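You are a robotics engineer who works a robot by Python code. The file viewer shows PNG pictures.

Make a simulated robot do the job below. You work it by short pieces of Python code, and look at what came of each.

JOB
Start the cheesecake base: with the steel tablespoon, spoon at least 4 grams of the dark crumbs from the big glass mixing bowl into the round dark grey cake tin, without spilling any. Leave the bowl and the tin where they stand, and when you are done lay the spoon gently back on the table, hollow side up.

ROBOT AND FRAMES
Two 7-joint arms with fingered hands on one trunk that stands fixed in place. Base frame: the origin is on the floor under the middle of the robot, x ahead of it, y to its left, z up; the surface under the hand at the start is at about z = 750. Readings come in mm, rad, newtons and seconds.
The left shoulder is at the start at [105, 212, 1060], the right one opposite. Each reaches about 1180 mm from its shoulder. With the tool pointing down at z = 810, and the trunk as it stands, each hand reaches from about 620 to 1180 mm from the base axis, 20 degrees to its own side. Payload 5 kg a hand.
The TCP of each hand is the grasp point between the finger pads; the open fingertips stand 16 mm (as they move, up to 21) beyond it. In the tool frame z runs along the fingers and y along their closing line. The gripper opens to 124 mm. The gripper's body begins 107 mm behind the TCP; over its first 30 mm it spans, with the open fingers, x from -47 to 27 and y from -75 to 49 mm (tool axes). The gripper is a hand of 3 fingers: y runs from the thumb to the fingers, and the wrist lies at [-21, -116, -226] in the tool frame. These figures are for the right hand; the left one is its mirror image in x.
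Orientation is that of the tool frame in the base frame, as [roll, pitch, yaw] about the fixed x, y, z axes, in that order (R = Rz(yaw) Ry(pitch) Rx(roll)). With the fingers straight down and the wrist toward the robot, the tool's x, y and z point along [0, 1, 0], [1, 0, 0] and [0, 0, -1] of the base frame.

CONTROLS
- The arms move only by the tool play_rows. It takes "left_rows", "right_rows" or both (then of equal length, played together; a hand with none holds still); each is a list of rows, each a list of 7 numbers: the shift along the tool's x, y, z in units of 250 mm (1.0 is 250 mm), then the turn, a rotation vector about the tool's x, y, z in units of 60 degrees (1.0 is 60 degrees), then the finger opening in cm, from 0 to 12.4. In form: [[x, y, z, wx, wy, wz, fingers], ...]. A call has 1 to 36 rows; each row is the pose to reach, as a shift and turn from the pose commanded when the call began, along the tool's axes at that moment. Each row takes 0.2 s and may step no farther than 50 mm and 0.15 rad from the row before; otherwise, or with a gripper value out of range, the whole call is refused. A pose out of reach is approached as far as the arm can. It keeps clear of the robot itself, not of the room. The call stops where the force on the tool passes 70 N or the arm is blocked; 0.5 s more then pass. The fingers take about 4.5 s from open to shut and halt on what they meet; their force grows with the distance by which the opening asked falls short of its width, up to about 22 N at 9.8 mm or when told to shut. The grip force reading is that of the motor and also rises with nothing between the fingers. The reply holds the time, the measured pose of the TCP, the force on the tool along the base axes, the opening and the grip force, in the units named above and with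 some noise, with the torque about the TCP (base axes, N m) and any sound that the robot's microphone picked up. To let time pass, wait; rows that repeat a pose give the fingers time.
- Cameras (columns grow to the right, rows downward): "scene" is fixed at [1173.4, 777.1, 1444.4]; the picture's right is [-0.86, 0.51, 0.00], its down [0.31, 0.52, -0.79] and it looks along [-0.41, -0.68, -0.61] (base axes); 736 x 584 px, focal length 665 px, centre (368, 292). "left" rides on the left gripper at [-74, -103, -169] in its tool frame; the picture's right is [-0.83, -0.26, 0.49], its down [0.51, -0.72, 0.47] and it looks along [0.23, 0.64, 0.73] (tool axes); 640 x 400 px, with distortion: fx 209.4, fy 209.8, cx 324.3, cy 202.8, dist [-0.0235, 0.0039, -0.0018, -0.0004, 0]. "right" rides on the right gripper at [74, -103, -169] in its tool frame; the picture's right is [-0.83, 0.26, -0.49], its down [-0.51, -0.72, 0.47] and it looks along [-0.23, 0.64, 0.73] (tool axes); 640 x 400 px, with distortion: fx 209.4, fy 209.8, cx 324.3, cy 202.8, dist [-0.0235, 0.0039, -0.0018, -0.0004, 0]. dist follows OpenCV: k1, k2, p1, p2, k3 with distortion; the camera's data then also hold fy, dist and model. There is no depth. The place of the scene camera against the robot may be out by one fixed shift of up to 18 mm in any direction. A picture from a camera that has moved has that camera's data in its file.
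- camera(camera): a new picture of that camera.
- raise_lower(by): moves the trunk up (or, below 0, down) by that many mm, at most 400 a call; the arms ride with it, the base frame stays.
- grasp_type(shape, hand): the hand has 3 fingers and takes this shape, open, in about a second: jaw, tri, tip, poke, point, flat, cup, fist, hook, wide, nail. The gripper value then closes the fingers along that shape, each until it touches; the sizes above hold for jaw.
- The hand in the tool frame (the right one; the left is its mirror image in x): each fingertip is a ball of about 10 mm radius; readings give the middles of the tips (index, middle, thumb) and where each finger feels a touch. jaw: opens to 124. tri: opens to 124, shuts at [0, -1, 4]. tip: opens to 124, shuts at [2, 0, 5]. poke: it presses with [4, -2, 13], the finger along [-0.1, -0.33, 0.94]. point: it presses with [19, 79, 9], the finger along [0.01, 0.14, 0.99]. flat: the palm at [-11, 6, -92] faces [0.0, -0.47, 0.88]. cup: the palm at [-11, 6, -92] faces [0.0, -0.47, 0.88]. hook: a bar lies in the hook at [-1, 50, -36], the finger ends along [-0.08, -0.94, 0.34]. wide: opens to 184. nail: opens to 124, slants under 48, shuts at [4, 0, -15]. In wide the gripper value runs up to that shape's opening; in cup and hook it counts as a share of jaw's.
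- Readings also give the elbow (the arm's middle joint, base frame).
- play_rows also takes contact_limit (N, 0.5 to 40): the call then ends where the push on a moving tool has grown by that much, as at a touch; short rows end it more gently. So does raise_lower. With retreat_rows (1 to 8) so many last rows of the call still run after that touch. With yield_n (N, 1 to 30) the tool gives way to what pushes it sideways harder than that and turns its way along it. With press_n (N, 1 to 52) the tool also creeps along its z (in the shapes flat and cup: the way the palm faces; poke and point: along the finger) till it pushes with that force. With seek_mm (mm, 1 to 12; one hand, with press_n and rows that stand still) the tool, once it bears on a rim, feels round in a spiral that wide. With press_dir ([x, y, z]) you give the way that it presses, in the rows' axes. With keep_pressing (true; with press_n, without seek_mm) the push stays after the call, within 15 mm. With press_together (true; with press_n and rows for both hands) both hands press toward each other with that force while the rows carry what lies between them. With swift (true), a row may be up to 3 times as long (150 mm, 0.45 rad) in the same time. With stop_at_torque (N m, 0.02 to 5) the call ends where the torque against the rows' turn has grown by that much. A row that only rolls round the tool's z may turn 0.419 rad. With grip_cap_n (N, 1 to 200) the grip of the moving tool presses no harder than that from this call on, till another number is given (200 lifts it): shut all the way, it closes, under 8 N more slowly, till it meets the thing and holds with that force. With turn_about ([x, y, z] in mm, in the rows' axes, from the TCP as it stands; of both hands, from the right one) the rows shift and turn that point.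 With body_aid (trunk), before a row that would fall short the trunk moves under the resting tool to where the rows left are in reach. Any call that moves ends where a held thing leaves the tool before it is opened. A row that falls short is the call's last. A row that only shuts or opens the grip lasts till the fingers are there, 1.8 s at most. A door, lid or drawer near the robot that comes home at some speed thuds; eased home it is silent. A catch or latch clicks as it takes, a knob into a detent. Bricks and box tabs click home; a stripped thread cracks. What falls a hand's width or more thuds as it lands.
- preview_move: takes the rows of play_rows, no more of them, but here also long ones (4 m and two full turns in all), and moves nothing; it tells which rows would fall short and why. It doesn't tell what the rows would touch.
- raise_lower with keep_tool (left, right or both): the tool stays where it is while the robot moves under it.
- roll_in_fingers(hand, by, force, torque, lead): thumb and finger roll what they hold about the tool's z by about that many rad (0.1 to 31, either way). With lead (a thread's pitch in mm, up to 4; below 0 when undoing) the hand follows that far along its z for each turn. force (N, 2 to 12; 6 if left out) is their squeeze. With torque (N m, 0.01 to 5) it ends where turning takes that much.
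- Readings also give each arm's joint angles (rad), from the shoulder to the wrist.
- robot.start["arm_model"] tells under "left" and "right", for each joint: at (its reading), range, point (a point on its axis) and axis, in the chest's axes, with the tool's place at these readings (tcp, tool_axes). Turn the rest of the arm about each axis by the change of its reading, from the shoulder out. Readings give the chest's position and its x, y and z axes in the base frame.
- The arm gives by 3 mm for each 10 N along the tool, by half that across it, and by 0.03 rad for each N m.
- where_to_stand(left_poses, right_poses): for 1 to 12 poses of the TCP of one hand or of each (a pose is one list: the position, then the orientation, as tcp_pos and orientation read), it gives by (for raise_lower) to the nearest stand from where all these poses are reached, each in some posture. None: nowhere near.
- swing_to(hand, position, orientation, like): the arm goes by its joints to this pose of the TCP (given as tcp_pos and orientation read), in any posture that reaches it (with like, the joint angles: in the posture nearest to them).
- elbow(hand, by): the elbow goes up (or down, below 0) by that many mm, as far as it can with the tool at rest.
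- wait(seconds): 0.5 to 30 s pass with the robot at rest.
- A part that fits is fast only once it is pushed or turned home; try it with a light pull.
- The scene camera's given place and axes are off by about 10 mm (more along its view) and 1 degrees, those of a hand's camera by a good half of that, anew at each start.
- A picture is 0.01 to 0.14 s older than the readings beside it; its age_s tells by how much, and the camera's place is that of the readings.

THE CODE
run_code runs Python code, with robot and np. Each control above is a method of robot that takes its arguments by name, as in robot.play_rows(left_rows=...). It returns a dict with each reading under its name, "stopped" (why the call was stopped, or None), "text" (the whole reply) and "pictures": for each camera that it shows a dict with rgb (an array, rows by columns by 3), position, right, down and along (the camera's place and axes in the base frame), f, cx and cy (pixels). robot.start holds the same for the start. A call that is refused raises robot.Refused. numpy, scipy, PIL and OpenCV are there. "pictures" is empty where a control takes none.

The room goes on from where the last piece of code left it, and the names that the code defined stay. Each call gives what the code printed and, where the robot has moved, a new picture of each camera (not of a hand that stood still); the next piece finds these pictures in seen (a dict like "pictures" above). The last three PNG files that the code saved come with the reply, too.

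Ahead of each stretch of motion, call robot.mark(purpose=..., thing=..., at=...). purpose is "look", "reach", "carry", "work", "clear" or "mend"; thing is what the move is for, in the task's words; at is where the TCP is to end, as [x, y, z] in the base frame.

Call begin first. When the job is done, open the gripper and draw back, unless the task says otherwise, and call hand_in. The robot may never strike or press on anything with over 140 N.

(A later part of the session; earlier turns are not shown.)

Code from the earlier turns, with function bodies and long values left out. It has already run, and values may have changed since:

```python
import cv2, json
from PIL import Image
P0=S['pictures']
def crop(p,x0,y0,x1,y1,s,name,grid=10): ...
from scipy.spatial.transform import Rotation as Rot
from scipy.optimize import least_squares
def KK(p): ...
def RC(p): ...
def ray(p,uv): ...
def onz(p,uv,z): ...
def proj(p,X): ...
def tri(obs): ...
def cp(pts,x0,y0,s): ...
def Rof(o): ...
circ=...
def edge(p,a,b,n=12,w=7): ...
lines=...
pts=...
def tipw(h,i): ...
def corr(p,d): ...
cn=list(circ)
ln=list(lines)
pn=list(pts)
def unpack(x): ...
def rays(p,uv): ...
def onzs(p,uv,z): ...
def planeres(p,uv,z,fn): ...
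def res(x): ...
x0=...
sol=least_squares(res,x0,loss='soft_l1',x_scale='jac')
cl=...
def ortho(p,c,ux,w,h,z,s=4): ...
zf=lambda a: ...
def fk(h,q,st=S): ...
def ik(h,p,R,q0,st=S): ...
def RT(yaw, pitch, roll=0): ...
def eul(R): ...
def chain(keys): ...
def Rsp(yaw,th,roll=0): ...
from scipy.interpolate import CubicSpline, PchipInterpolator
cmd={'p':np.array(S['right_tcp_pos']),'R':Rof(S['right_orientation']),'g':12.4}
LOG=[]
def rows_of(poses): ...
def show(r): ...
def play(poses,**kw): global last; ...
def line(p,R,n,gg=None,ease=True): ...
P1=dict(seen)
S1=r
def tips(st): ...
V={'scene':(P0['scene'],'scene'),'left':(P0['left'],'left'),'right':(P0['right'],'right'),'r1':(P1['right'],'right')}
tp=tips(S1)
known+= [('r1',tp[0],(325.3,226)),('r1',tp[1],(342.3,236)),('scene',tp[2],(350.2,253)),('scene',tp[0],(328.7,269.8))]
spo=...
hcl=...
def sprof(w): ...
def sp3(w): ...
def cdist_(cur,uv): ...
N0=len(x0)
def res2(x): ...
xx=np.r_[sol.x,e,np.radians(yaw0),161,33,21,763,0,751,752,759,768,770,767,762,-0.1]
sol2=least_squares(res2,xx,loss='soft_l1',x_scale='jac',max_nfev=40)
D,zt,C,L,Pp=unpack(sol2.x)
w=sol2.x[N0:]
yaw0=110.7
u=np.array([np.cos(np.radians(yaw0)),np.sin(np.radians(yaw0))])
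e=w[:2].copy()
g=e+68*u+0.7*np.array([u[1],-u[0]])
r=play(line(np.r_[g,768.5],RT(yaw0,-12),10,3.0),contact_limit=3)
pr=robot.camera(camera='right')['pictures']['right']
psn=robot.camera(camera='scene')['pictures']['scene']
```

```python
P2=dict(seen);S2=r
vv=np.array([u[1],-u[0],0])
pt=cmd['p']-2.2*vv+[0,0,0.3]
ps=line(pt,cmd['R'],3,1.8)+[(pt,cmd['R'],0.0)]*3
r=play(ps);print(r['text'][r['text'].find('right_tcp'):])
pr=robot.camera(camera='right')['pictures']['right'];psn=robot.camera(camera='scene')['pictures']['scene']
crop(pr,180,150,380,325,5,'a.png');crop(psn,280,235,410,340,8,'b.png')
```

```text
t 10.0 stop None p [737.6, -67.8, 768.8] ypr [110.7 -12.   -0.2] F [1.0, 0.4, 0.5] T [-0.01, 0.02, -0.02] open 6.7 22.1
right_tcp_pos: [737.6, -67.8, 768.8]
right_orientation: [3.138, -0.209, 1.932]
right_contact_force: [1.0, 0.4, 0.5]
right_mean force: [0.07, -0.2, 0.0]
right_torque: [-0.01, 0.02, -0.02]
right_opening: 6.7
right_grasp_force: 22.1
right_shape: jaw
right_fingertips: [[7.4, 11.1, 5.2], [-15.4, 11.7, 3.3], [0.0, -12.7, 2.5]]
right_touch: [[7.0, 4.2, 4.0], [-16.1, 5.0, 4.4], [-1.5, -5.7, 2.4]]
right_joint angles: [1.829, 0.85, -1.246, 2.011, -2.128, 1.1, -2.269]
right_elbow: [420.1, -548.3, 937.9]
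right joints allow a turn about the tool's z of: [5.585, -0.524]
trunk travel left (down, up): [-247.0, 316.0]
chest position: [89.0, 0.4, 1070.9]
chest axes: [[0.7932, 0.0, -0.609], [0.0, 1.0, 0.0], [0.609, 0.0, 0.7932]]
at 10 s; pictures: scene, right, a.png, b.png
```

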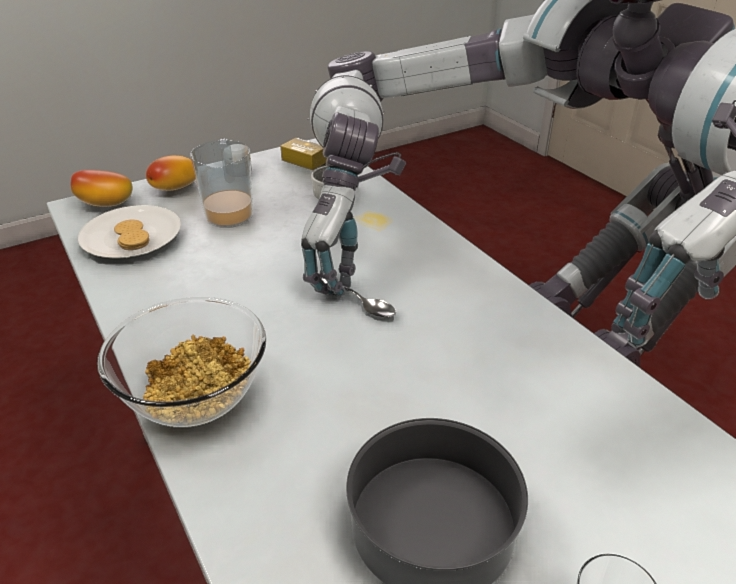

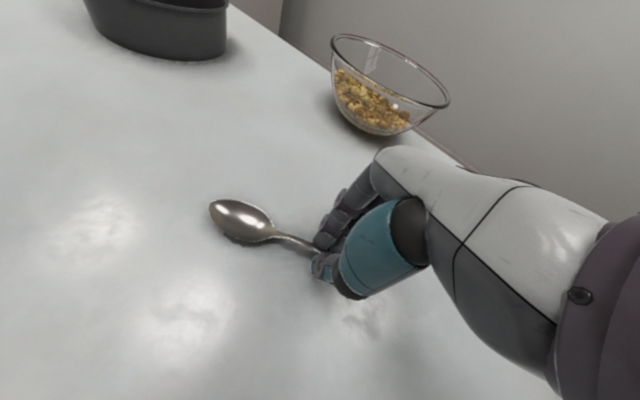

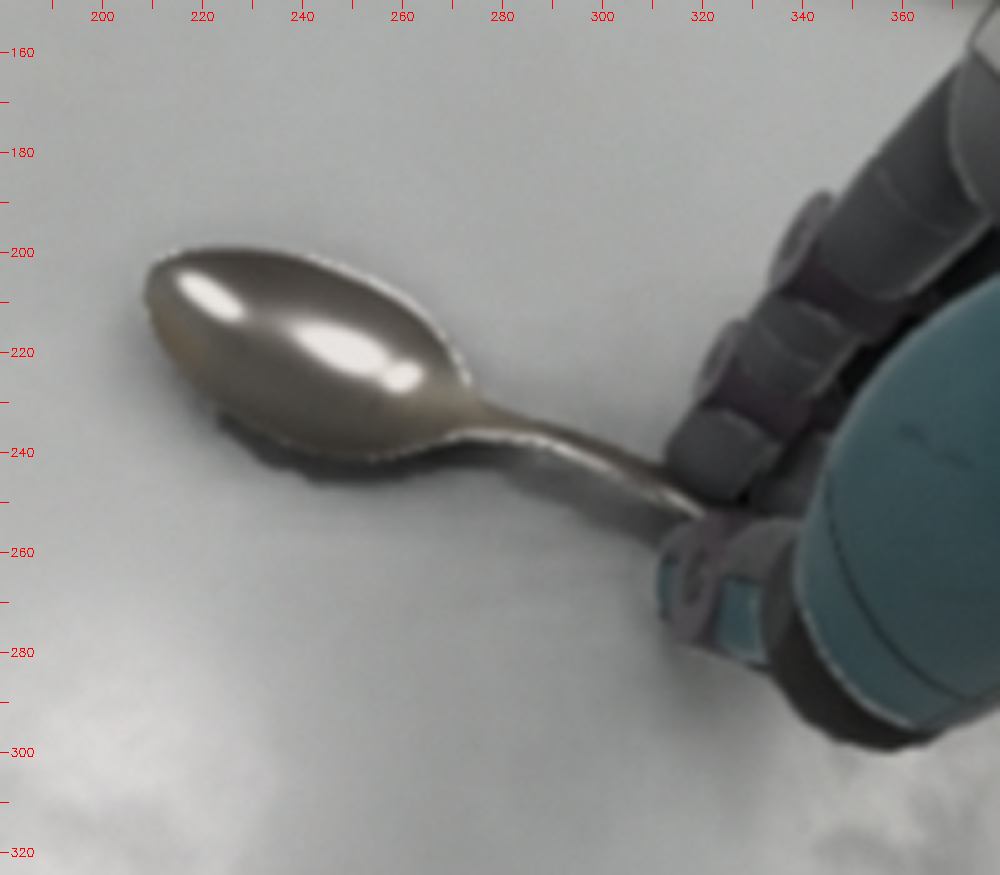

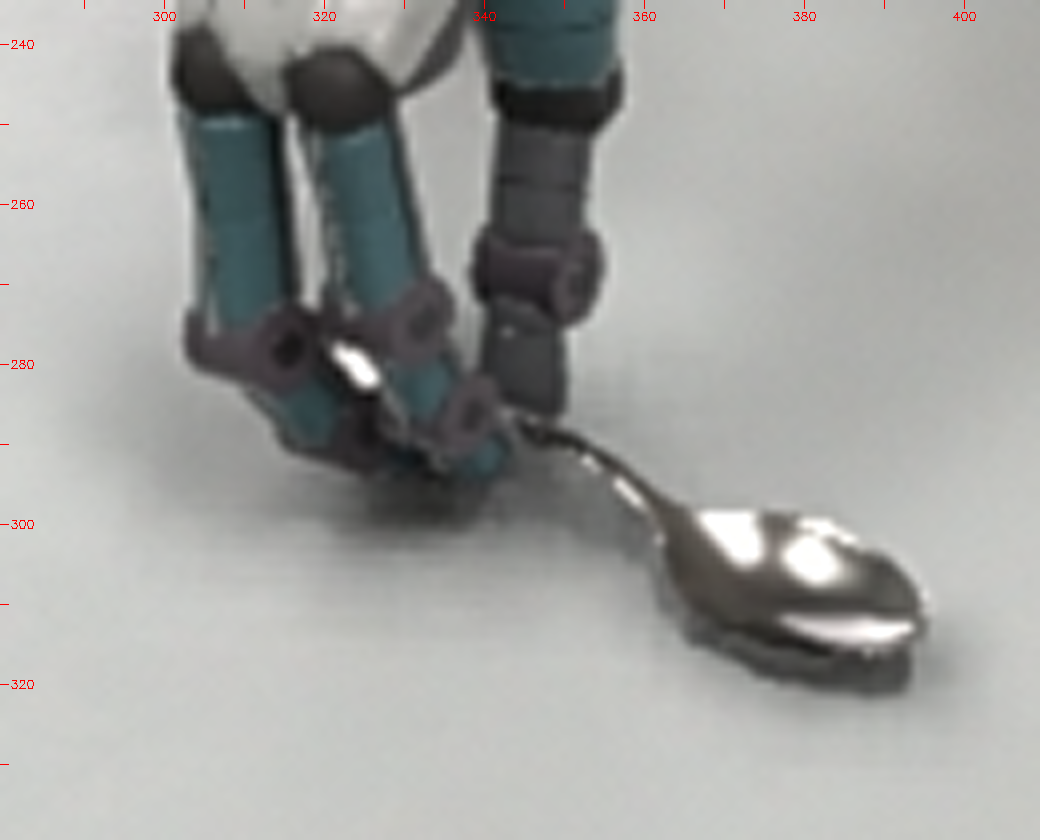

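```python
P3=dict(seen);S3=r;GP=cmd['p'].copy();GR=cmd['R'].copy()
def spline(keys,n,ease=True,ts=None):
    # keys: (pos,(yaw,pitch,roll)); starts at the commanded pose
    a=Rot.from_matrix(cmd['R']@np.diag([1,-1,-1])).as_euler('ZYX',degrees=True)
    K=np.array([np.r_[cmd['p'],a]]+[np.r_[p,o] for p,o in keys])
    d=np.r_[0,np.cumsum(np.linalg.norm(np.diff(K,axis=0)*[1,1,1,2.5,2.5,2.5],axis=1))] if ts is None else np.array(ts,float)
    f=PchipInterpolator(d/d[-1],K);out=[]
    for i in range(1,n+1):
        t=i/n;s=t*t*(3-2*t) if ease else t;k=f(s);out.append((k[:3],RT(*k[3:]),cmd['g']))
    return out
robot.mark(purpose='carry',thing='steel tablespoon',at=[1060,-60,940])
r=play(spline([(GP+[1,0,25],(yaw0,-12,0)),(GP+[35,0,85],(109,-8,-3))],8));print(r.get('right_touch'))
pr=robot.camera(camera='right')['pictures']['right'];psn=robot.camera(camera='scene')['pictures']['scene']
crop(pr,180,150,380,325,5,'a.png');crop(psn,260,205,390,310,8,'b.png')
```

```text
t 11.9 stop None p [774.5, -67.5, 855.1] ypr [108.9  -8.   -2.8] F [-0.1, -0.1, 0.4] T [0.02, -0.03, -0.02] open 6.7 21.9
[[7.6, 4.3, 4.4], [-15.0, 6.1, 3.6], [-0.8, -5.8, 2.7]]
at 12 s; pictures: scene, right, a.png, b.png
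```

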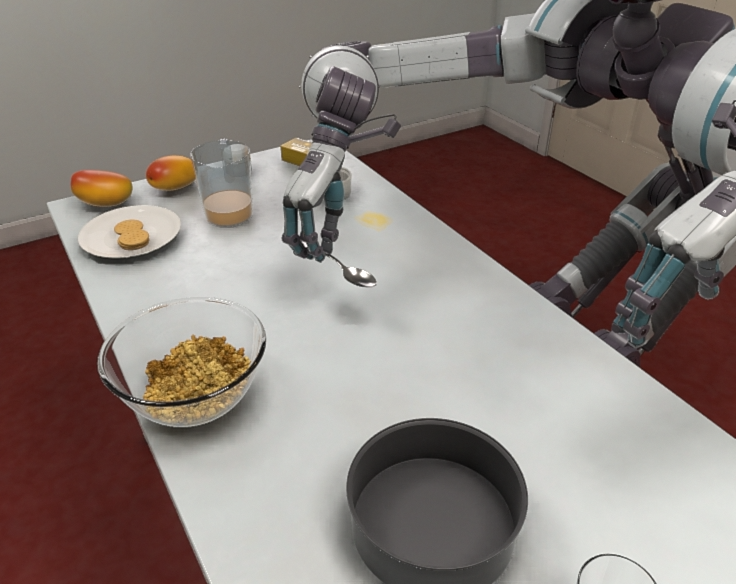

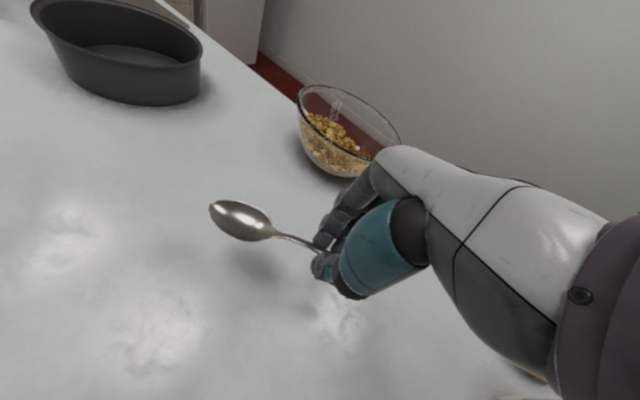

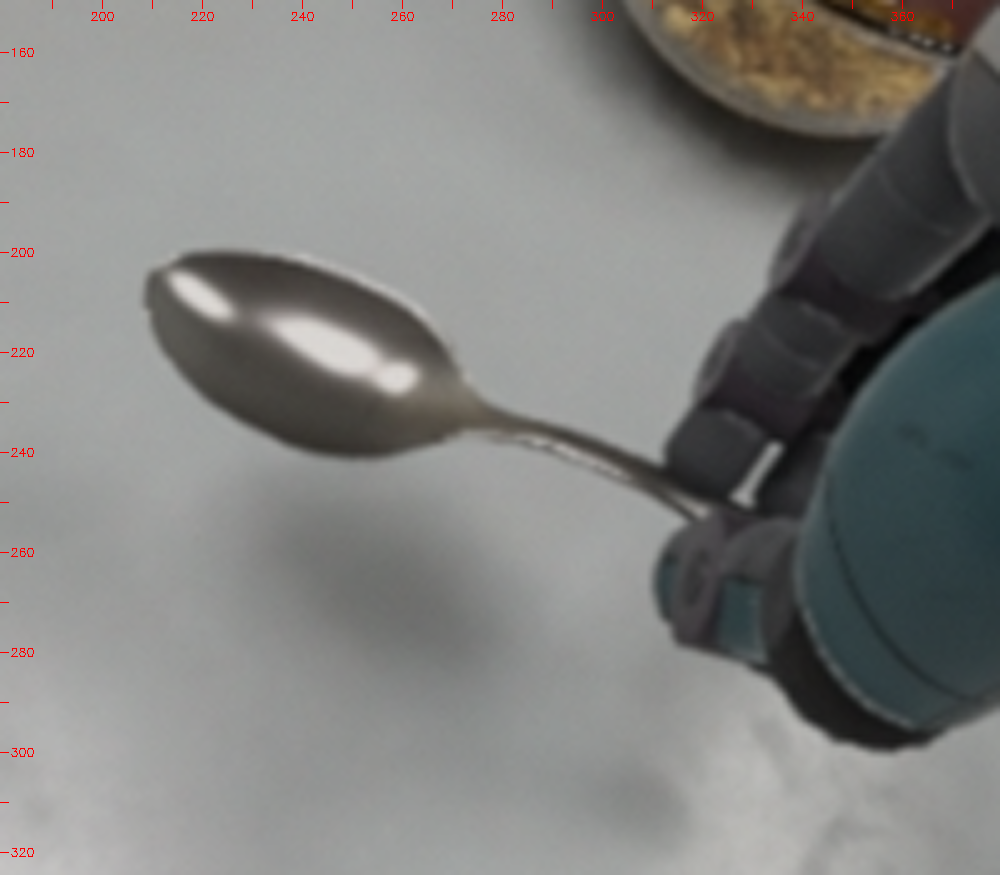

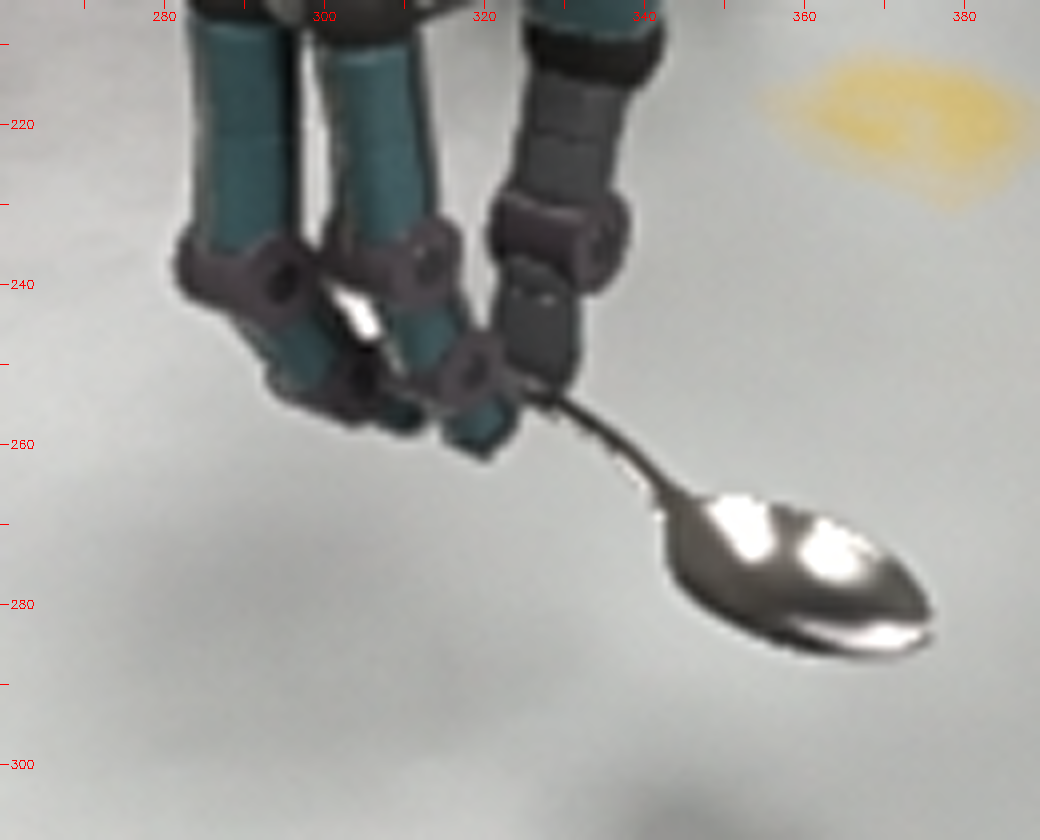

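```python
P4=dict(seen);S4=r
w0=w.copy();w0[:3]=0
RIM,HC=sp3(w0);RIM[:,2]-=zt;HC[:,2]-=zt
def fitspoon(st,obs,x0=None,touch=True):
    p=np.array(st['right_tcp_pos']);R=Rof(st['right_orientation'])
    def pose(x): return RT(0,0).T@Rsp(*x[3:6]),x[:3]
    def W(x,X): A,t=pose(x);return p+((X-[68,0,15])@A.T+t)@R.T
    def f(x):
        r=[]
        for cam,ro,ho in obs:
            r+=list(cdist_(proj(cam,W(x,RIM)),ro)/.7)
            if len(ho): r+=list(cdist_(proj(cam,W(x,HC)),ho)/1)
        if touch: r+=list((x[:3]-[0,-0.6,2.5])/[4,1,1.5])
        return np.array(r)
    s=least_squares(f,[0,0,3,0,12,5] if x0 is None else x0,loss='soft_l1');print('fit',s.x,np.sqrt(np.mean(s.fun**2)));return pose(s.x)
o2=cp([(121,312),(140,277),(210,262),(300,272),(375,300),(425,348),(447,385),(420,460),(345,481),(280,468),(205,428),(150,370)],180,150,5)
h2=cp([(520,447),(570,463),(620,484),(680,513),(740,545)],180,150,5)
fitspoon(S2,[(corr(P2['right'],D['right']),o2,h2),(corr(P2['scene'],D['scene']),spo['scene'],hcl['scene'])],touch=False)
o4=cp([(144,297),(160,265),(225,250),(300,256),(375,285),(425,320),(455,365),(420,447),(355,460),(290,447),(220,408),(165,352)],180,150,5)
h4=cp([(520,424),(570,440),(620,462),(670,488)],180,150,5)
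so4=cp([(735,493),(800,503),(860,527),(910,570),(933,615),(915,651),(860,660),(790,648),(720,615),(675,570),(665,530)],260,205,8)
sh4=cp([(560,405),(600,432),(640,468)],260,205,8)
SA,ST=fitspoon(S4,[(corr(pr,D['right']),o4,h4),(corr(psn,D['scene']),so4,sh4)])
B=C['bowl'];TIN=C['tin']
def ring(z,rr,c=B): a=np.linspace(0,2*np.pi,90);return np.c_[c[0]+rr*np.cos(a),c[1]+rr*np.sin(a),np.full(90,z)]
def over(p,curves,x0,y0,x1,y1,s):
    im=np.ascontiguousarray(cv2.resize(p['rgb'][y0:y1,x0:x1].astype(np.uint8),None,fx=s,fy=s,interpolation=cv2.INTER_CUBIC))
    for X,col in curves:
        for q in (proj(p,X)-[x0-.5,y0-.5])*s:
            if np.all(np.abs(q)<1e4): cv2.circle(im,(int(q[0]),int(q[1])),1,col,-1)
    return im
cs=[(ring(849,115),(255,0,0)),(ring(785,82),(0,0,255)),(ring(755,50),(0,255,0))]
Image.fromarray(over(corr(P3['right'],D['right']),cs,320,25,460,145,8)).save('a.png')
Image.fromarray(over(corr(P3['scene'],D['scene']),cs,90,290,275,435,6)).save('b.png')
```

```text
fit [-2.721 -4.841  4.751  0.111 11.747  3.108] 0.8345534485509402
fit [-1.071 -2.805  3.855 -0.857 13.269  4.528] 0.9099853690577063
at 12 s; pictures: a.png, b.png
```

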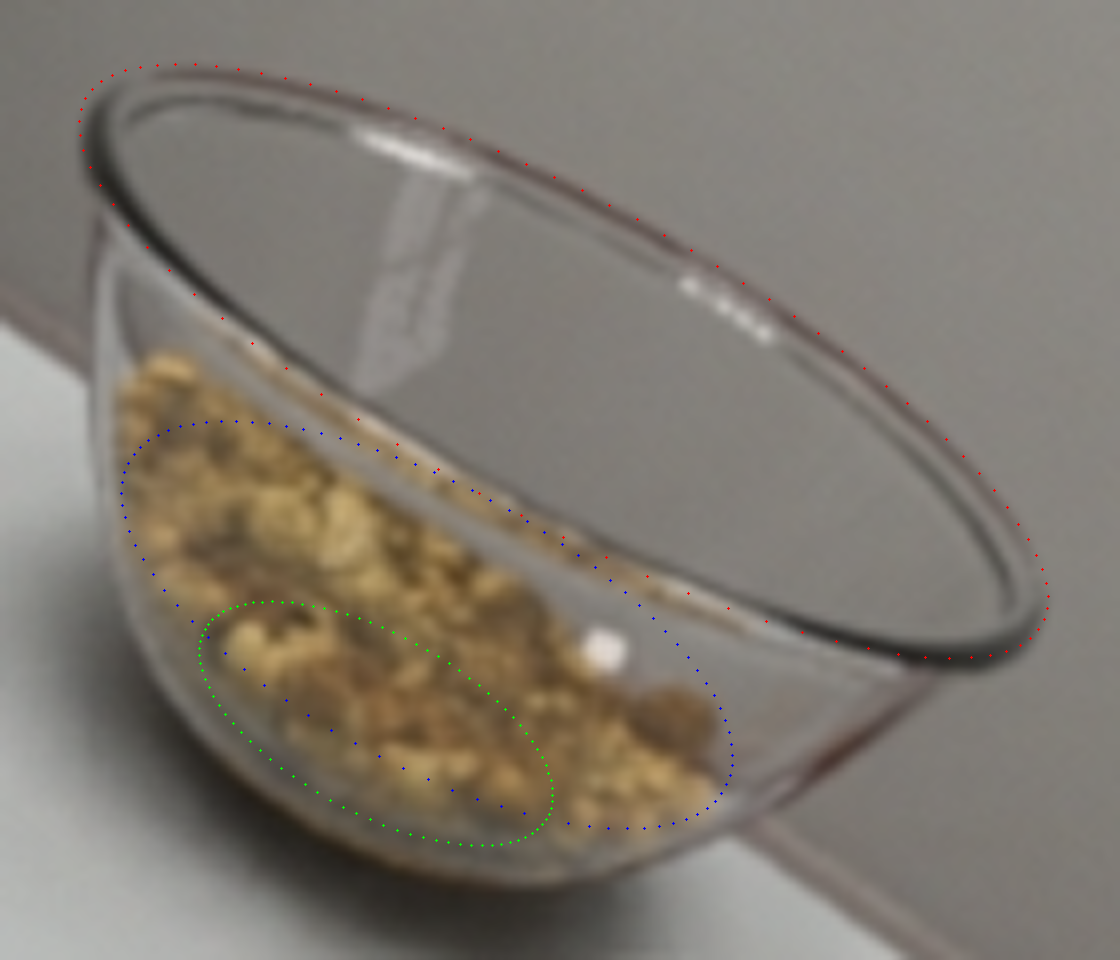

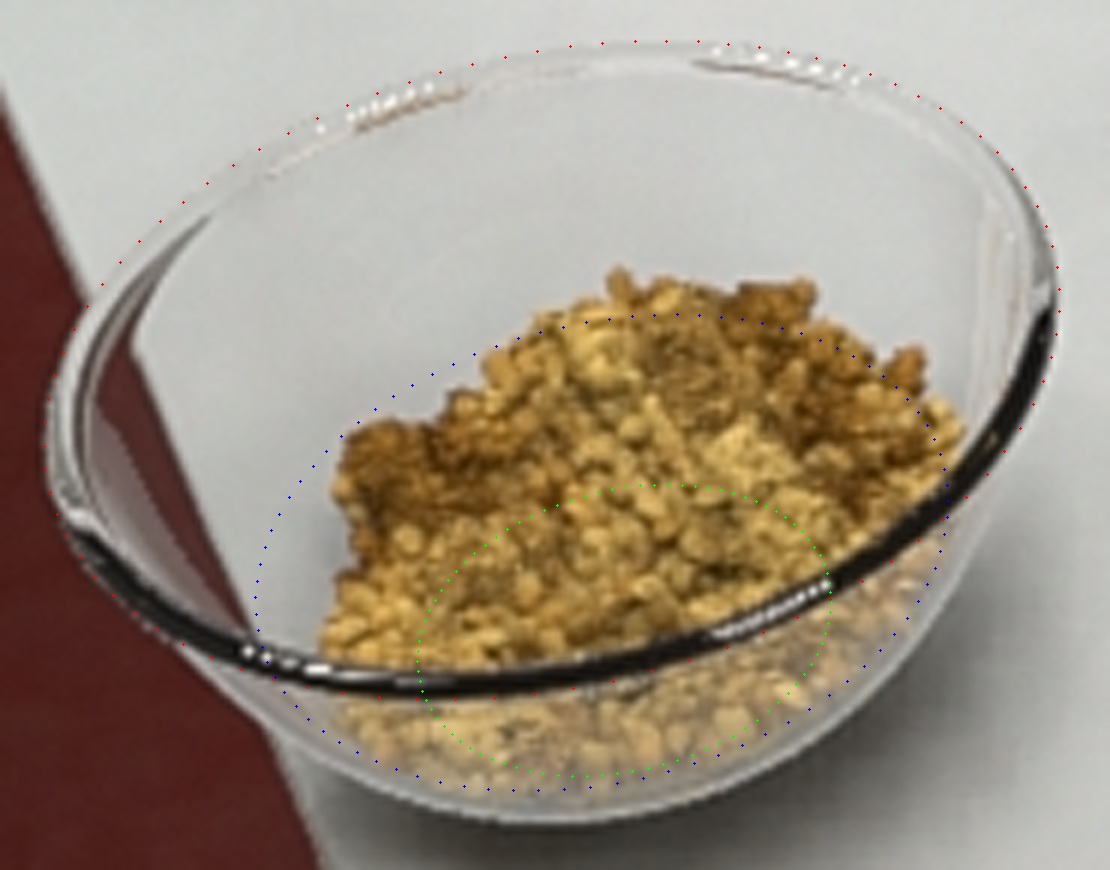

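```python
SA=RT(0,0).T@Rsp(-0.9,13.3,6);ST=np.array([-1,-1.5,3.5])
TIPS=np.array([193,0,14.])
def toolpose(tip,yaw,th,roll=0):
    Rs=Rsp(yaw,th,roll);R=Rs@SA.T;return np.array(tip)-R@(SA@(TIPS-[68,0,15])+ST),R
def spoonW(p,R,X): return p+((np.atleast_2d(X)-[68,0,15])@SA.T+ST)@R.T
BOT=np.array([[160+(x-160)*k,y*k,z*(1-np.sqrt(1-k*k))*0.5+0.5*z*k*k] for x,y,z in RIM[::15] for k in(1,.85,.6,.3,0)])
HU=np.vstack([HC[::4]+[0,sg*6,-3] for sg in(-1,1)])
prof=np.array([[0,755],[42,755],[54,758],[64,763],[72,770],[79,779],[86,791],[92,803],[97,815],[101,827],[106,845],[108,851],[113,852],[116,848]],float)
pd=np.vstack([np.linspace(a,b,20) for a,b in zip(prof[:-1],prof[1:])])
def clr(X):
    q=np.c_[np.hypot(X[:,0]-B[0],X[:,1]-B[1]),X[:,2]];d=np.linalg.norm(q[:,None]-pd,axis=2).min(1)
    return (d*np.where((q[:,0]<116)&(q[:,1]<np.interp(q[:,0],*prof.T)),-1,1)).min()
FG=np.array([[7,11,5],[-15,12,3],[0,-13,2],[-20,28,-5],[-24,48,-25]],float)
def cur_sp():
    a=Rot.from_matrix(cmd['R']@SA).as_euler('ZYX',degrees=True);return np.r_[spoonW(cmd['p'],cmd['R'],TIPS)[0],a]
def bk(rho,z,th,yaw,lat=0,roll=0):
    a=np.radians(yaw);return np.array([B[0]+rho*np.cos(a)-lat*np.sin(a),B[1]+rho*np.sin(a)+lat*np.cos(a),z,yaw,th,roll])
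def spath(keys,n,ease=1.0,start=None):
    K=np.array([cur_sp() if start is None else start]+list(keys));d=np.r_[0,np.cumsum(np.linalg.norm(np.diff(K,axis=0)*[1,1,1,2.2,2.2,2.2],axis=1))]
    f=PchipInterpolator(d/d[-1],K);out=[]
    for i in range(1,n+1):
        t=i/n;s=ease*t*t*(3-2*t)+(1-ease)*t;k=f(s);out.append((*toolpose(k[:3],*k[3:]),cmd['g']))
    return out
def report(ps):
    for p,R,_ in ps: print(spoonW(p,R,TIPS)[0].round(),p.round(),'bowl %.1f handle %.1f fingers %.1f'%(clr(spoonW(p,R,BOT)),clr(spoonW(p,R,HU)),clr(p+FG@R.T)-12))
YS=96
SC=[(-48,825,56),(-40,790,55),(-22,767,51),(5,761,45),(35,762,38),(56,769,33),(70,783,28),(76,805,21),(76,840,11),(65,885,0)]
report([(*toolpose(bk(*k,YS)[:3],YS,k[2]),0) for k in SC])
ps=spath([np.array([900,30,888,103,25,2]),bk(-45,875,48,YS,20),bk(*SC[0],YS)],20)
print();report(ps)
print(robot.preview_move(right_rows=rows_of(ps+[(*toolpose(bk(*k,YS)[:3],YS,k[2]),0) for k in SC[1:]]))['text'])
```

```text
[1052.   -1.  825.] [1060.  -66.  931.] bowl 24.4 handle 35.2 fingers 59.3
[1051.    7.  790.] [1059.  -60.  895.] bowl 20.8 handle 20.4 fingers 23.9
[1049.   25.  767.] [1058.  -49.  867.] bowl 11.9 handle 12.9 fingers 3.9
[1046.   52.  761.] [1056.  -33.  853.] bowl 5.4 handle 10.0 fingers 3.9
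[1043.   82.  762.] [1054.  -13.  843.] bowl 5.6 handle 6.0 fingers 16.8
[1041.  102.  769.] [1053.    1.  841.] bowl 8.8 handle 6.2 fingers 27.4
[1040.  116.  783.] [1052.    9.  846.] bowl 9.5 handle 8.5 fingers 34.3
[1039.  122.  805.] [1052.    8.  854.] bowl 15.1 handle 8.1 fingers 34.4
[1039.  122.  840.] [1053.    1.  869.] bowl 27.5 handle 9.5 fingers 32.4
[1040.  111.  885.] [1054.  -13.  890.] bowl 54.7 handle 19.1 fingers 35.3

[738.  52. 839.] [777. -66. 856.] bowl 162.5 handle 171.0 fingers 125.7
[746.  51. 843.] [784. -67. 861.] bowl 155.2 handle 164.5 fingers 121.5
[757.  50. 849.] [795. -67. 869.] bowl 144.0 handle 154.4 fingers 115.7
[772.  48. 856.] [809. -69. 880.] bowl 129.8 handle 141.6 fingers 110.0
[791.  46. 864.] [826. -70. 892.] bowl 113.7 handle 126.8 fingers 105.8
[812.  44. 872.] [846. -72. 905.] bowl 97.0 handle 111.5 fingers 103.5
[835.  40. 879.] [867. -74. 918.] bowl 80.2 handle 97.2 fingers 97.3
[859.  37. 884.] [890. -76. 930.] bowl 65.0 handle 85.0 fingers 91.6
[885.  33. 887.] [913. -77. 940.] bowl 50.1 handle 75.2 fingers 88.5
[911.  28. 888.] [936. -79. 948.] bowl 37.8 handle 68.9 fingers 87.4
[940.  21. 887.] [961. -81. 955.] bowl 32.8 handle 67.6 fingers 89.3
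[969.  14. 885.] [986. -84. 961.] bowl 37.1 handle 70.0 fingers 92.9
[995.   7. 883.] [1008.  -85.  966.] bowl 43.3 handle 71.9 fingers 96.5
[1016.    2.  879.] [1027.  -84.  969.] bowl 46.8 handle 73.2 fingers 98.9
[1030.   -0.  876.] [1040.  -80.  971.] bowl 47.1 handle 73.1 fingers 99.8
[1039.   -1.  867.] [1048.  -76.  966.] bowl 43.0 handle 67.2 fingers 94.4
[1046.   -1.  851.] [1054.  -72.  953.] bowl 34.5 handle 54.8 fingers 81.7
[1049.   -1.  837.] [1058.  -69.  942.] bowl 28.0 handle 43.8 fingers 69.7
[1051.   -1.  828.] [1059.  -67.  934.] bowl 25.2 handle 37.2 fingers 61.9
[1052.   -1.  825.] [1060.  -66.  931.] bowl 24.4 handle 35.2 fingers 59.3
every row is in reach
right fingertips at the last pose, as now bent (base frame): [[1064.0, -5.0, 886.0], [1068.0, -27.0, 882.0], [1041.0, -15.0, 884.0]]
at 12 s; pictures: scene
```

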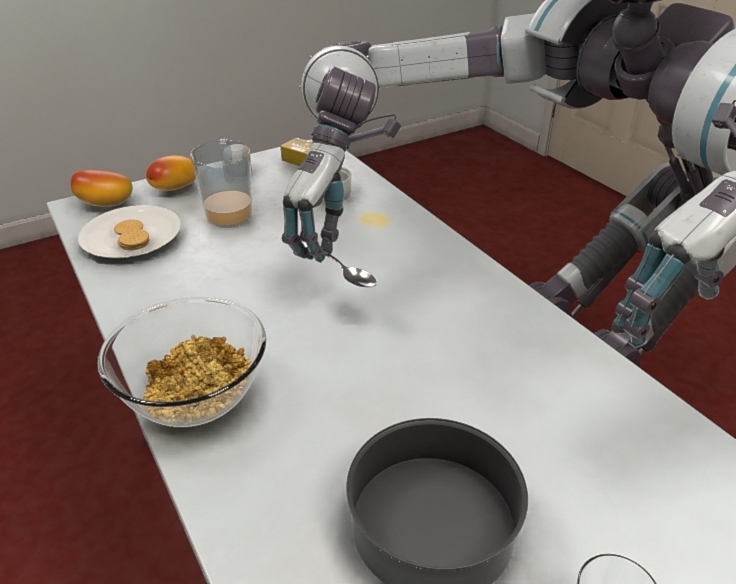

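```python
ps=spath([np.array([900,30,888,103,25,2]),bk(-42,875,48,YS,26),bk(-44,818,56,YS,7)],20)
robot.mark(purpose='carry',thing='steel tablespoon',at=ps[-1][0].round(1).tolist())
r=play(ps);print(r.get('right_touch'),r['right_joint angles'],cmd['p'])
def look(r,box=(90,230,290,435),ov=True):
    global pr,psn
    pr=robot.camera(camera='right')['pictures']['right'];psn=robot.camera(camera='scene')['pictures']['scene']
    p=np.array(r['right_tcp_pos']);R=Rof(r['right_orientation'])
    cs=[(ring(849,115),(255,0,0)),(spoonW(p,R,RIM[::8]),(0,255,0)),(spoonW(p,R,HC[::8]),(0,255,0)),(ring(824.5,105,TIN),(255,0,0))] if ov else []
    Image.fromarray(over(corr(pr,D['right']),cs,130,90,400,330,4)).save('a.png')
    Image.fromarray(over(corr(psn,D['scene']),cs,*box,5)).save('b.png')
look(r)
```

```text
t 16.4 stop None p [1051.8, -64.4, 922.2] ypr [99.5 42.8 -3.5] F [0.3, -0.7, -0.3] T [0.01, 0.01, -0.01] open 5.5 22.1
[[6.5, 4.1, 4.3], [-16.4, 5.5, 4.5], [-1.6, -5.2, 2.6]] [2.306, 0.175, -1.641, 1.018, -2.442, 1.381, -2.653] [1052.556  -63.111  924.143]
at 16 s; pictures: scene, right, a.png, b.png
```

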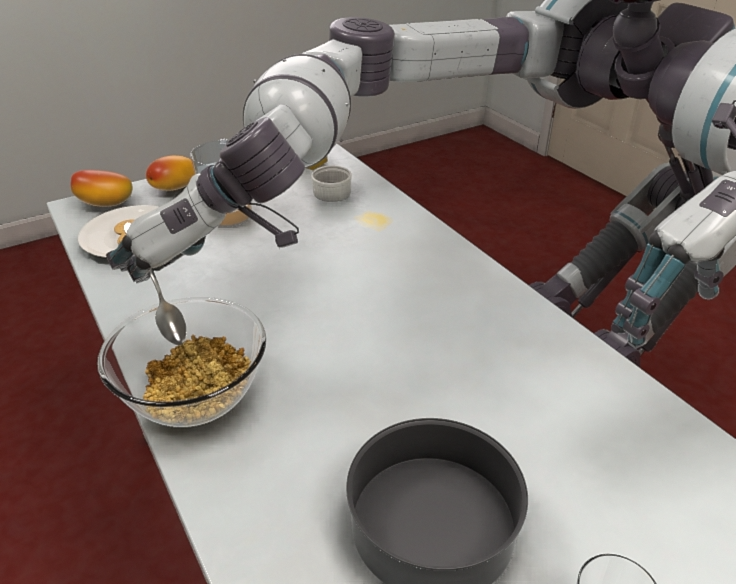

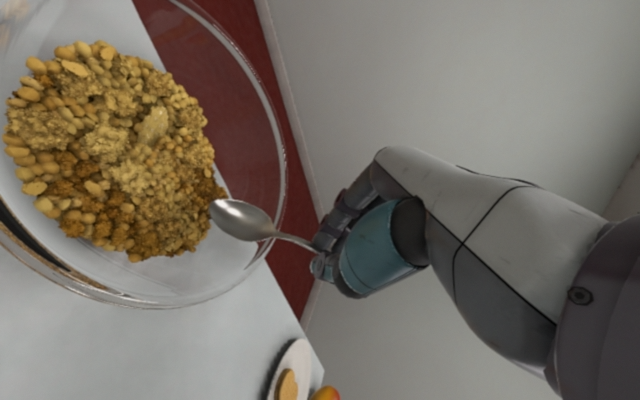

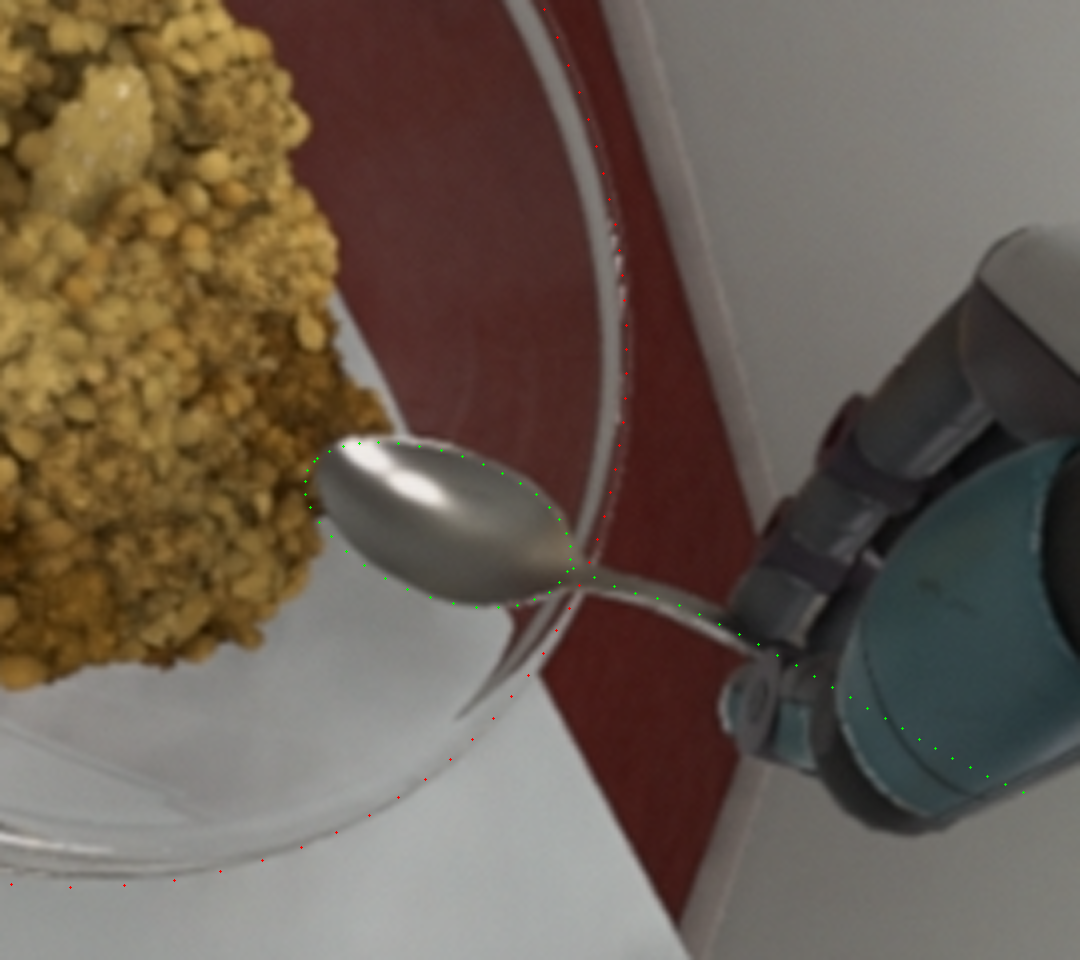

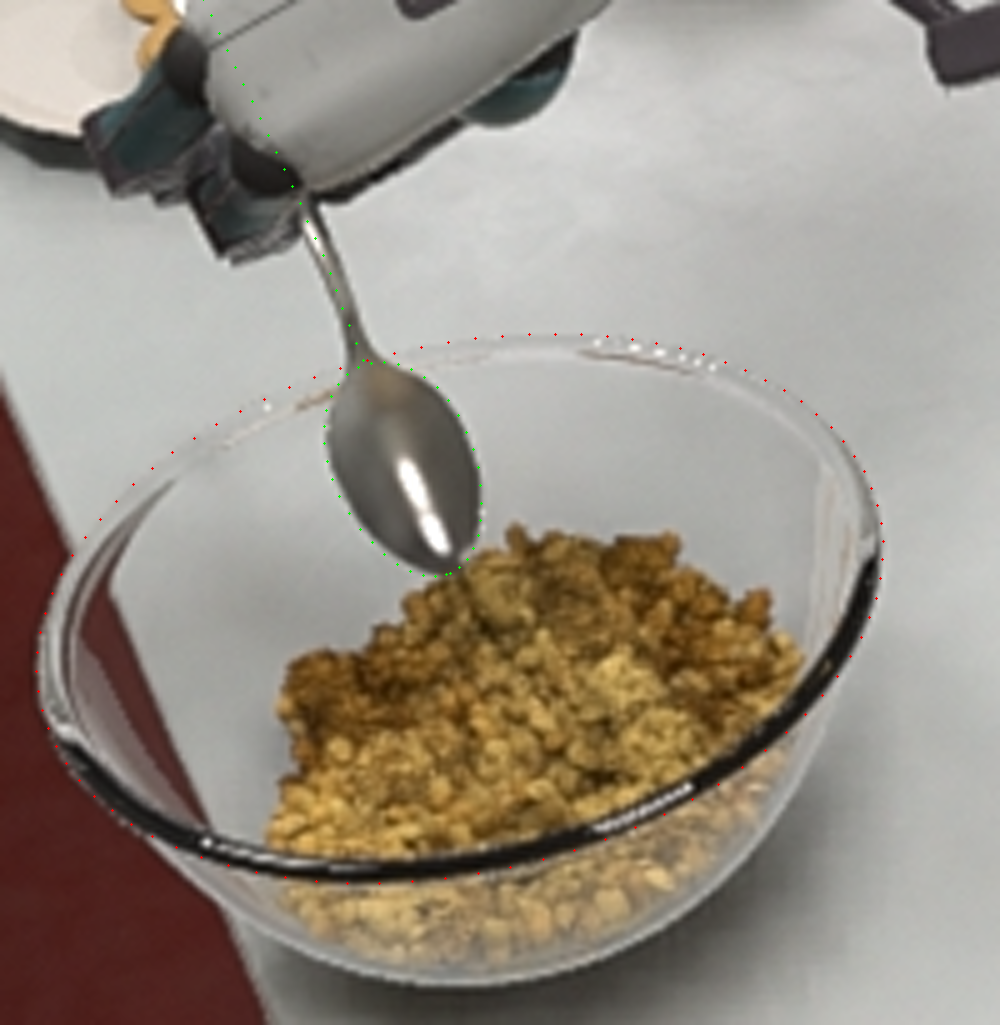

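```python
P5=dict(seen);S5=r
SC=[(-38,790,56,7),(-20,768,53,7),(6,763,46,6),(35,763,39,4),(56,769,33,2),(70,783,28,0),(75,805,21,0),(75,825,15,0)]
ps=spath([bk(a,z,t,YS,l) for a,z,t,l in SC],30,ease=0.4)
report(ps[::2])
robot.mark(purpose='work',thing='dark crumbs in the big glass mixing bowl',at=ps[-1][0].round(1).tolist())
r=play(ps,contact_limit=4);print(r.get('right_touch'),cur_sp());look(r)
```

```text
[1045.    3.  813.] [1053.  -63.  919.] bowl 24.0 handle 29.9 fingers 47.5
[1044.    4.  802.] [1052.  -61.  908.] bowl 22.9 handle 25.3 fingers 36.7
[1044.    8.  790.] [1052.  -57.  896.] bowl 23.0 handle 23.0 fingers 25.9
[1043.   16.  777.] [1051.  -52.  882.] bowl 21.9 handle 21.4 fingers 14.4
[1042.   27.  768.] [1051.  -44.  870.] bowl 12.6 handle 18.7 fingers 9.2
[1041.   41.  764.] [1050.  -37.  862.] bowl 9.0 handle 16.4 fingers 9.2
[1040.   56.  763.] [1050.  -28.  855.] bowl 7.5 handle 14.1 fingers 9.8
[1040.   72.  763.] [1050.  -18.  849.] bowl 7.0 handle 12.1 fingers 16.4
[1039.   87.  764.] [1050.   -9.  843.] bowl 7.1 handle 8.2 fingers 22.5
[1039.  101.  768.] [1051.    0.  841.] bowl 8.8 handle 6.2 fingers 27.8
[1039.  113.  778.] [1052.    8.  844.] bowl 8.8 handle 7.9 fingers 33.2
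[1040.  119.  789.] [1052.    9.  848.] bowl 10.9 handle 8.3 fingers 34.5
[1039.  121.  801.] [1052.    8.  853.] bowl 14.5 handle 8.1 fingers 34.1
[1039.  121.  812.] [1052.    6.  857.] bowl 19.0 handle 7.6 fingers 32.5
[1039.  121.  821.] [1053.    4.  860.] bowl 22.5 handle 7.6 fingers 31.4
resync [-1.069  3.626 -9.717]
t 22.3 stop stopped in row 25 (right hand): the held thing left the tool; the commanded pose is now the measured one p [1051.6, 6.4, 852.2] ypr [98.5 10.6 -5.2] F [0.7, 0.1, -0.2] T [0.05, 0.02, -0.02] open 0.2 3.1
None [1038.326  117.932  797.559   96.221   23.753    0.182]
at 24 s; pictures: scene, right, a.png, b.png
```

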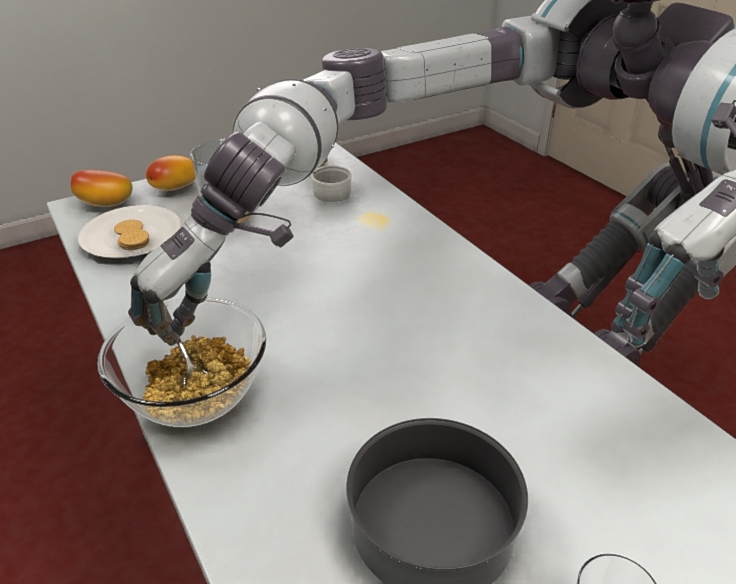

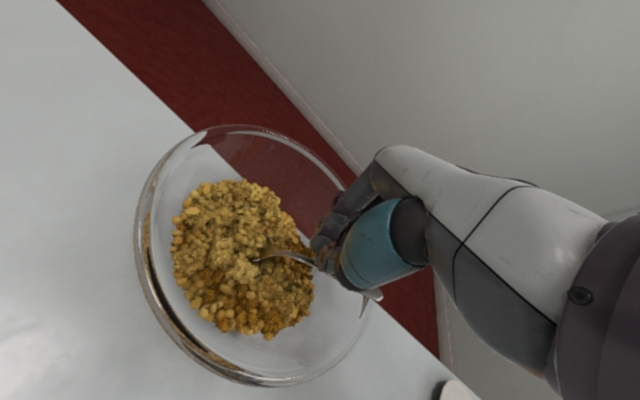

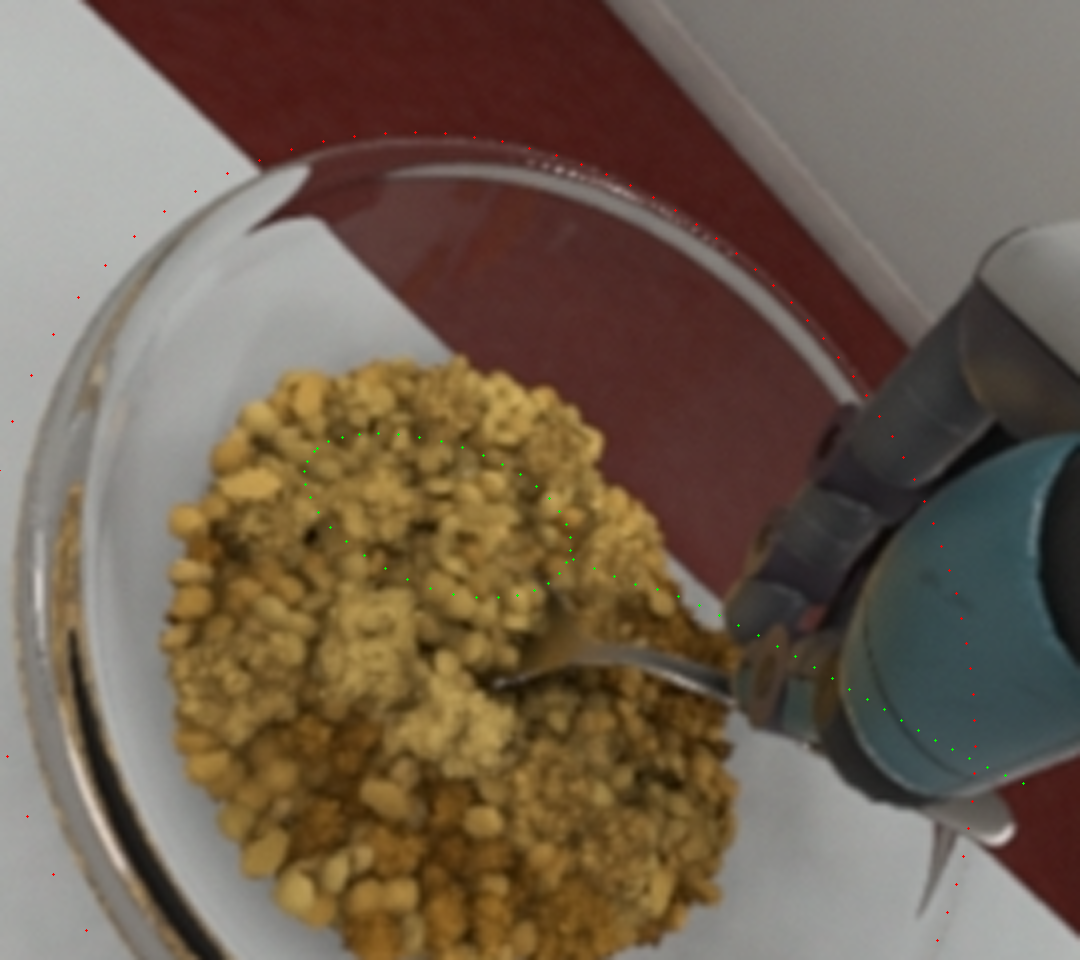

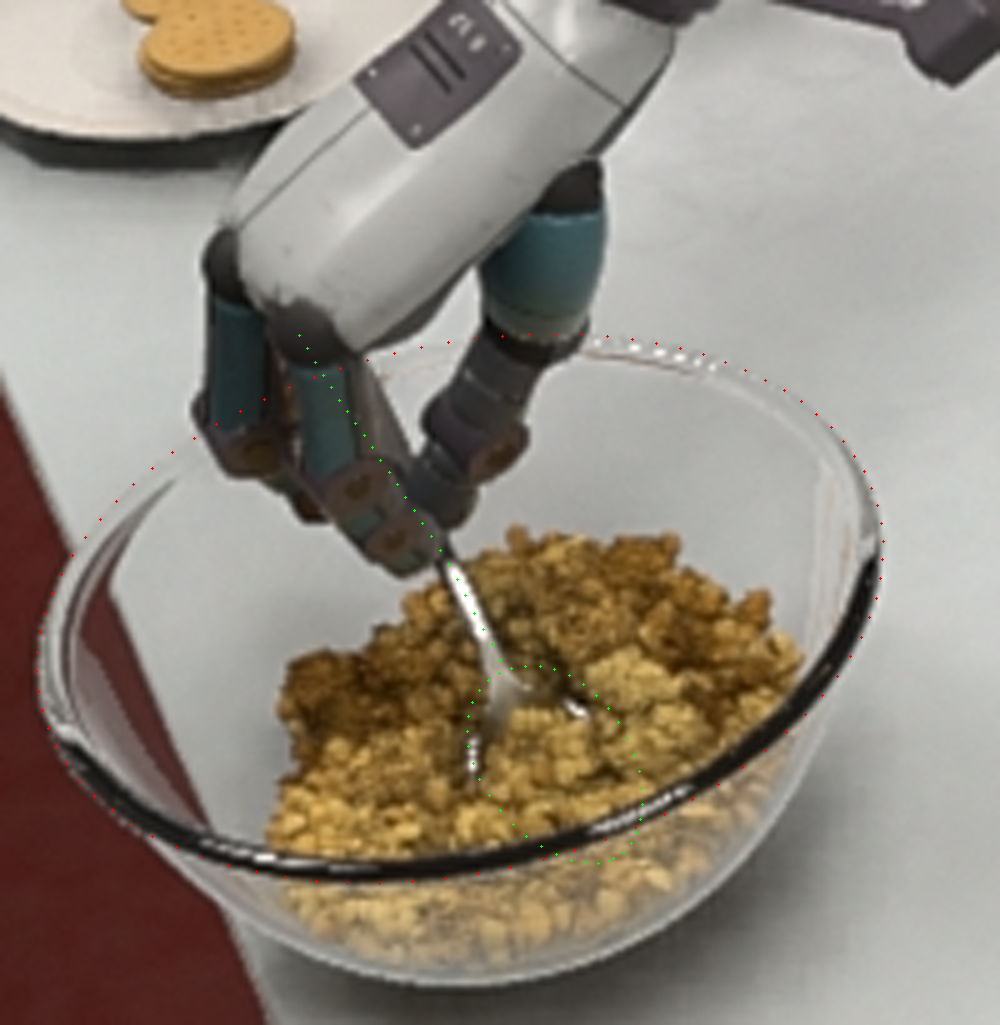

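```python
P6=dict(seen);S6=r
for q in LOG: print(q['t'],q['right_opening'],q['right_fingertips'],q.get('right_touch'))
print(r['text'])
def avg(cam,n=6):
    ps=[robot.camera(camera=cam)['pictures'][cam] for _ in range(n)];p=dict(ps[0]);p['rgb']=np.mean([q['rgb'] for q in ps],0).round().astype(np.uint8)
    for k in('position','right','down','along'): p[k]=np.mean([q[k] for q in ps],0)
    return p
A6={k:avg(k) for k in('scene','right','left')}
crop(A6['right'],235,200,405,325,7,'a.png');crop(A6['scene'],120,280,240,400,9,'b.png');crop(A6['left'],370,0,500,90,8,'c.png')
```

```text
3.5 42.1 [[7.7, 29.1, 4.9], [-14.8, 29.8, 5.3], [0.8, -32.3, 4.4]] None
7.2 30.9 [[8.0, 24.7, 5.3], [-15.4, 24.0, 5.5], [-0.1, -26.3, 3.4]] [None, [-21.1, 20.7, 16.1], None]
10.0 6.7 [[7.4, 11.1, 5.2], [-15.4, 11.7, 3.3], [0.0, -12.7, 2.5]] [[7.0, 4.2, 4.0], [-16.1, 5.0, 4.4], [-1.5, -5.7, 2.4]]
11.9 6.7 [[7.4, 11.1, 5.2], [-15.4, 11.7, 3.3], [0.0, -12.7, 2.5]] [[7.6, 4.3, 4.4], [-15.0, 6.1, 3.6], [-0.8, -5.8, 2.7]]
16.4 5.5 [[7.4, 11.1, 5.2], [-16.7, 12.9, 4.9], [0.0, -12.7, 2.5]] [[6.5, 4.1, 4.3], [-16.4, 5.5, 4.5], [-1.6, -5.2, 2.6]]
22.3 0.2 [[8.2, 7.8, 4.5], [-15.0, 7.3, 3.7], [-1.8, -9.3, 3.0]] None
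t: 22.3
left_tcp_pos: [559.2, 430.7, 979.3]
left_orientation: [-3.141, 0.001, 1.569]
left_contact_force: [-0.2, 0.0, 1.0]
left_torque: [0.01, -0.05, -0.02]
left_opening: 123.7
left_grasp_force: 0.0
left_shape: jaw
left_fingertips: [[-9.1, 70.9, 4.0], [15.9, 70.9, 5.3], [-0.3, -71.8, 2.4]]
left_joint angles: [0.698, 1.365, 0.475, 2.304, 1.354, -1.583, 0.627]
left_elbow: [140.2, 682.2, 976.5]
right_tcp_pos: [1051.6, 6.4, 852.2]
right_orientation: [3.05, 0.185, 1.719]
right_contact_force: [0.7, 0.1, -0.2]
right_torque: [0.05, 0.02, -0.02]
right_opening: 0.2
right_grasp_force: 3.1
right_shape: jaw
right_fingertips: [[8.2, 7.8, 4.5], [-15.0, 7.3, 3.7], [-1.8, -9.3, 3.0]]
right_joint angles: [2.171, 0.225, -1.447, 1.023, -2.269, 1.154, -2.461]
right_elbow: [579.5, -285.0, 1040.5]
right joints allow a turn about the tool's z of: [1.222, -0.349]
trunk travel left (down, up): [-248.0, 315.0]
chest position: [89.6, -0.0, 1071.5]
chest axes: [[0.7936, 0.0004, -0.6085], [-0.0002, 1.0, 0.0004], [0.6085, -0.0002, 0.7936]]
stopped in row 25 (right hand): the held thing left the tool; the commanded pose is now the measured one
at 37 s; pictures: a.png, b.png, c.png
```

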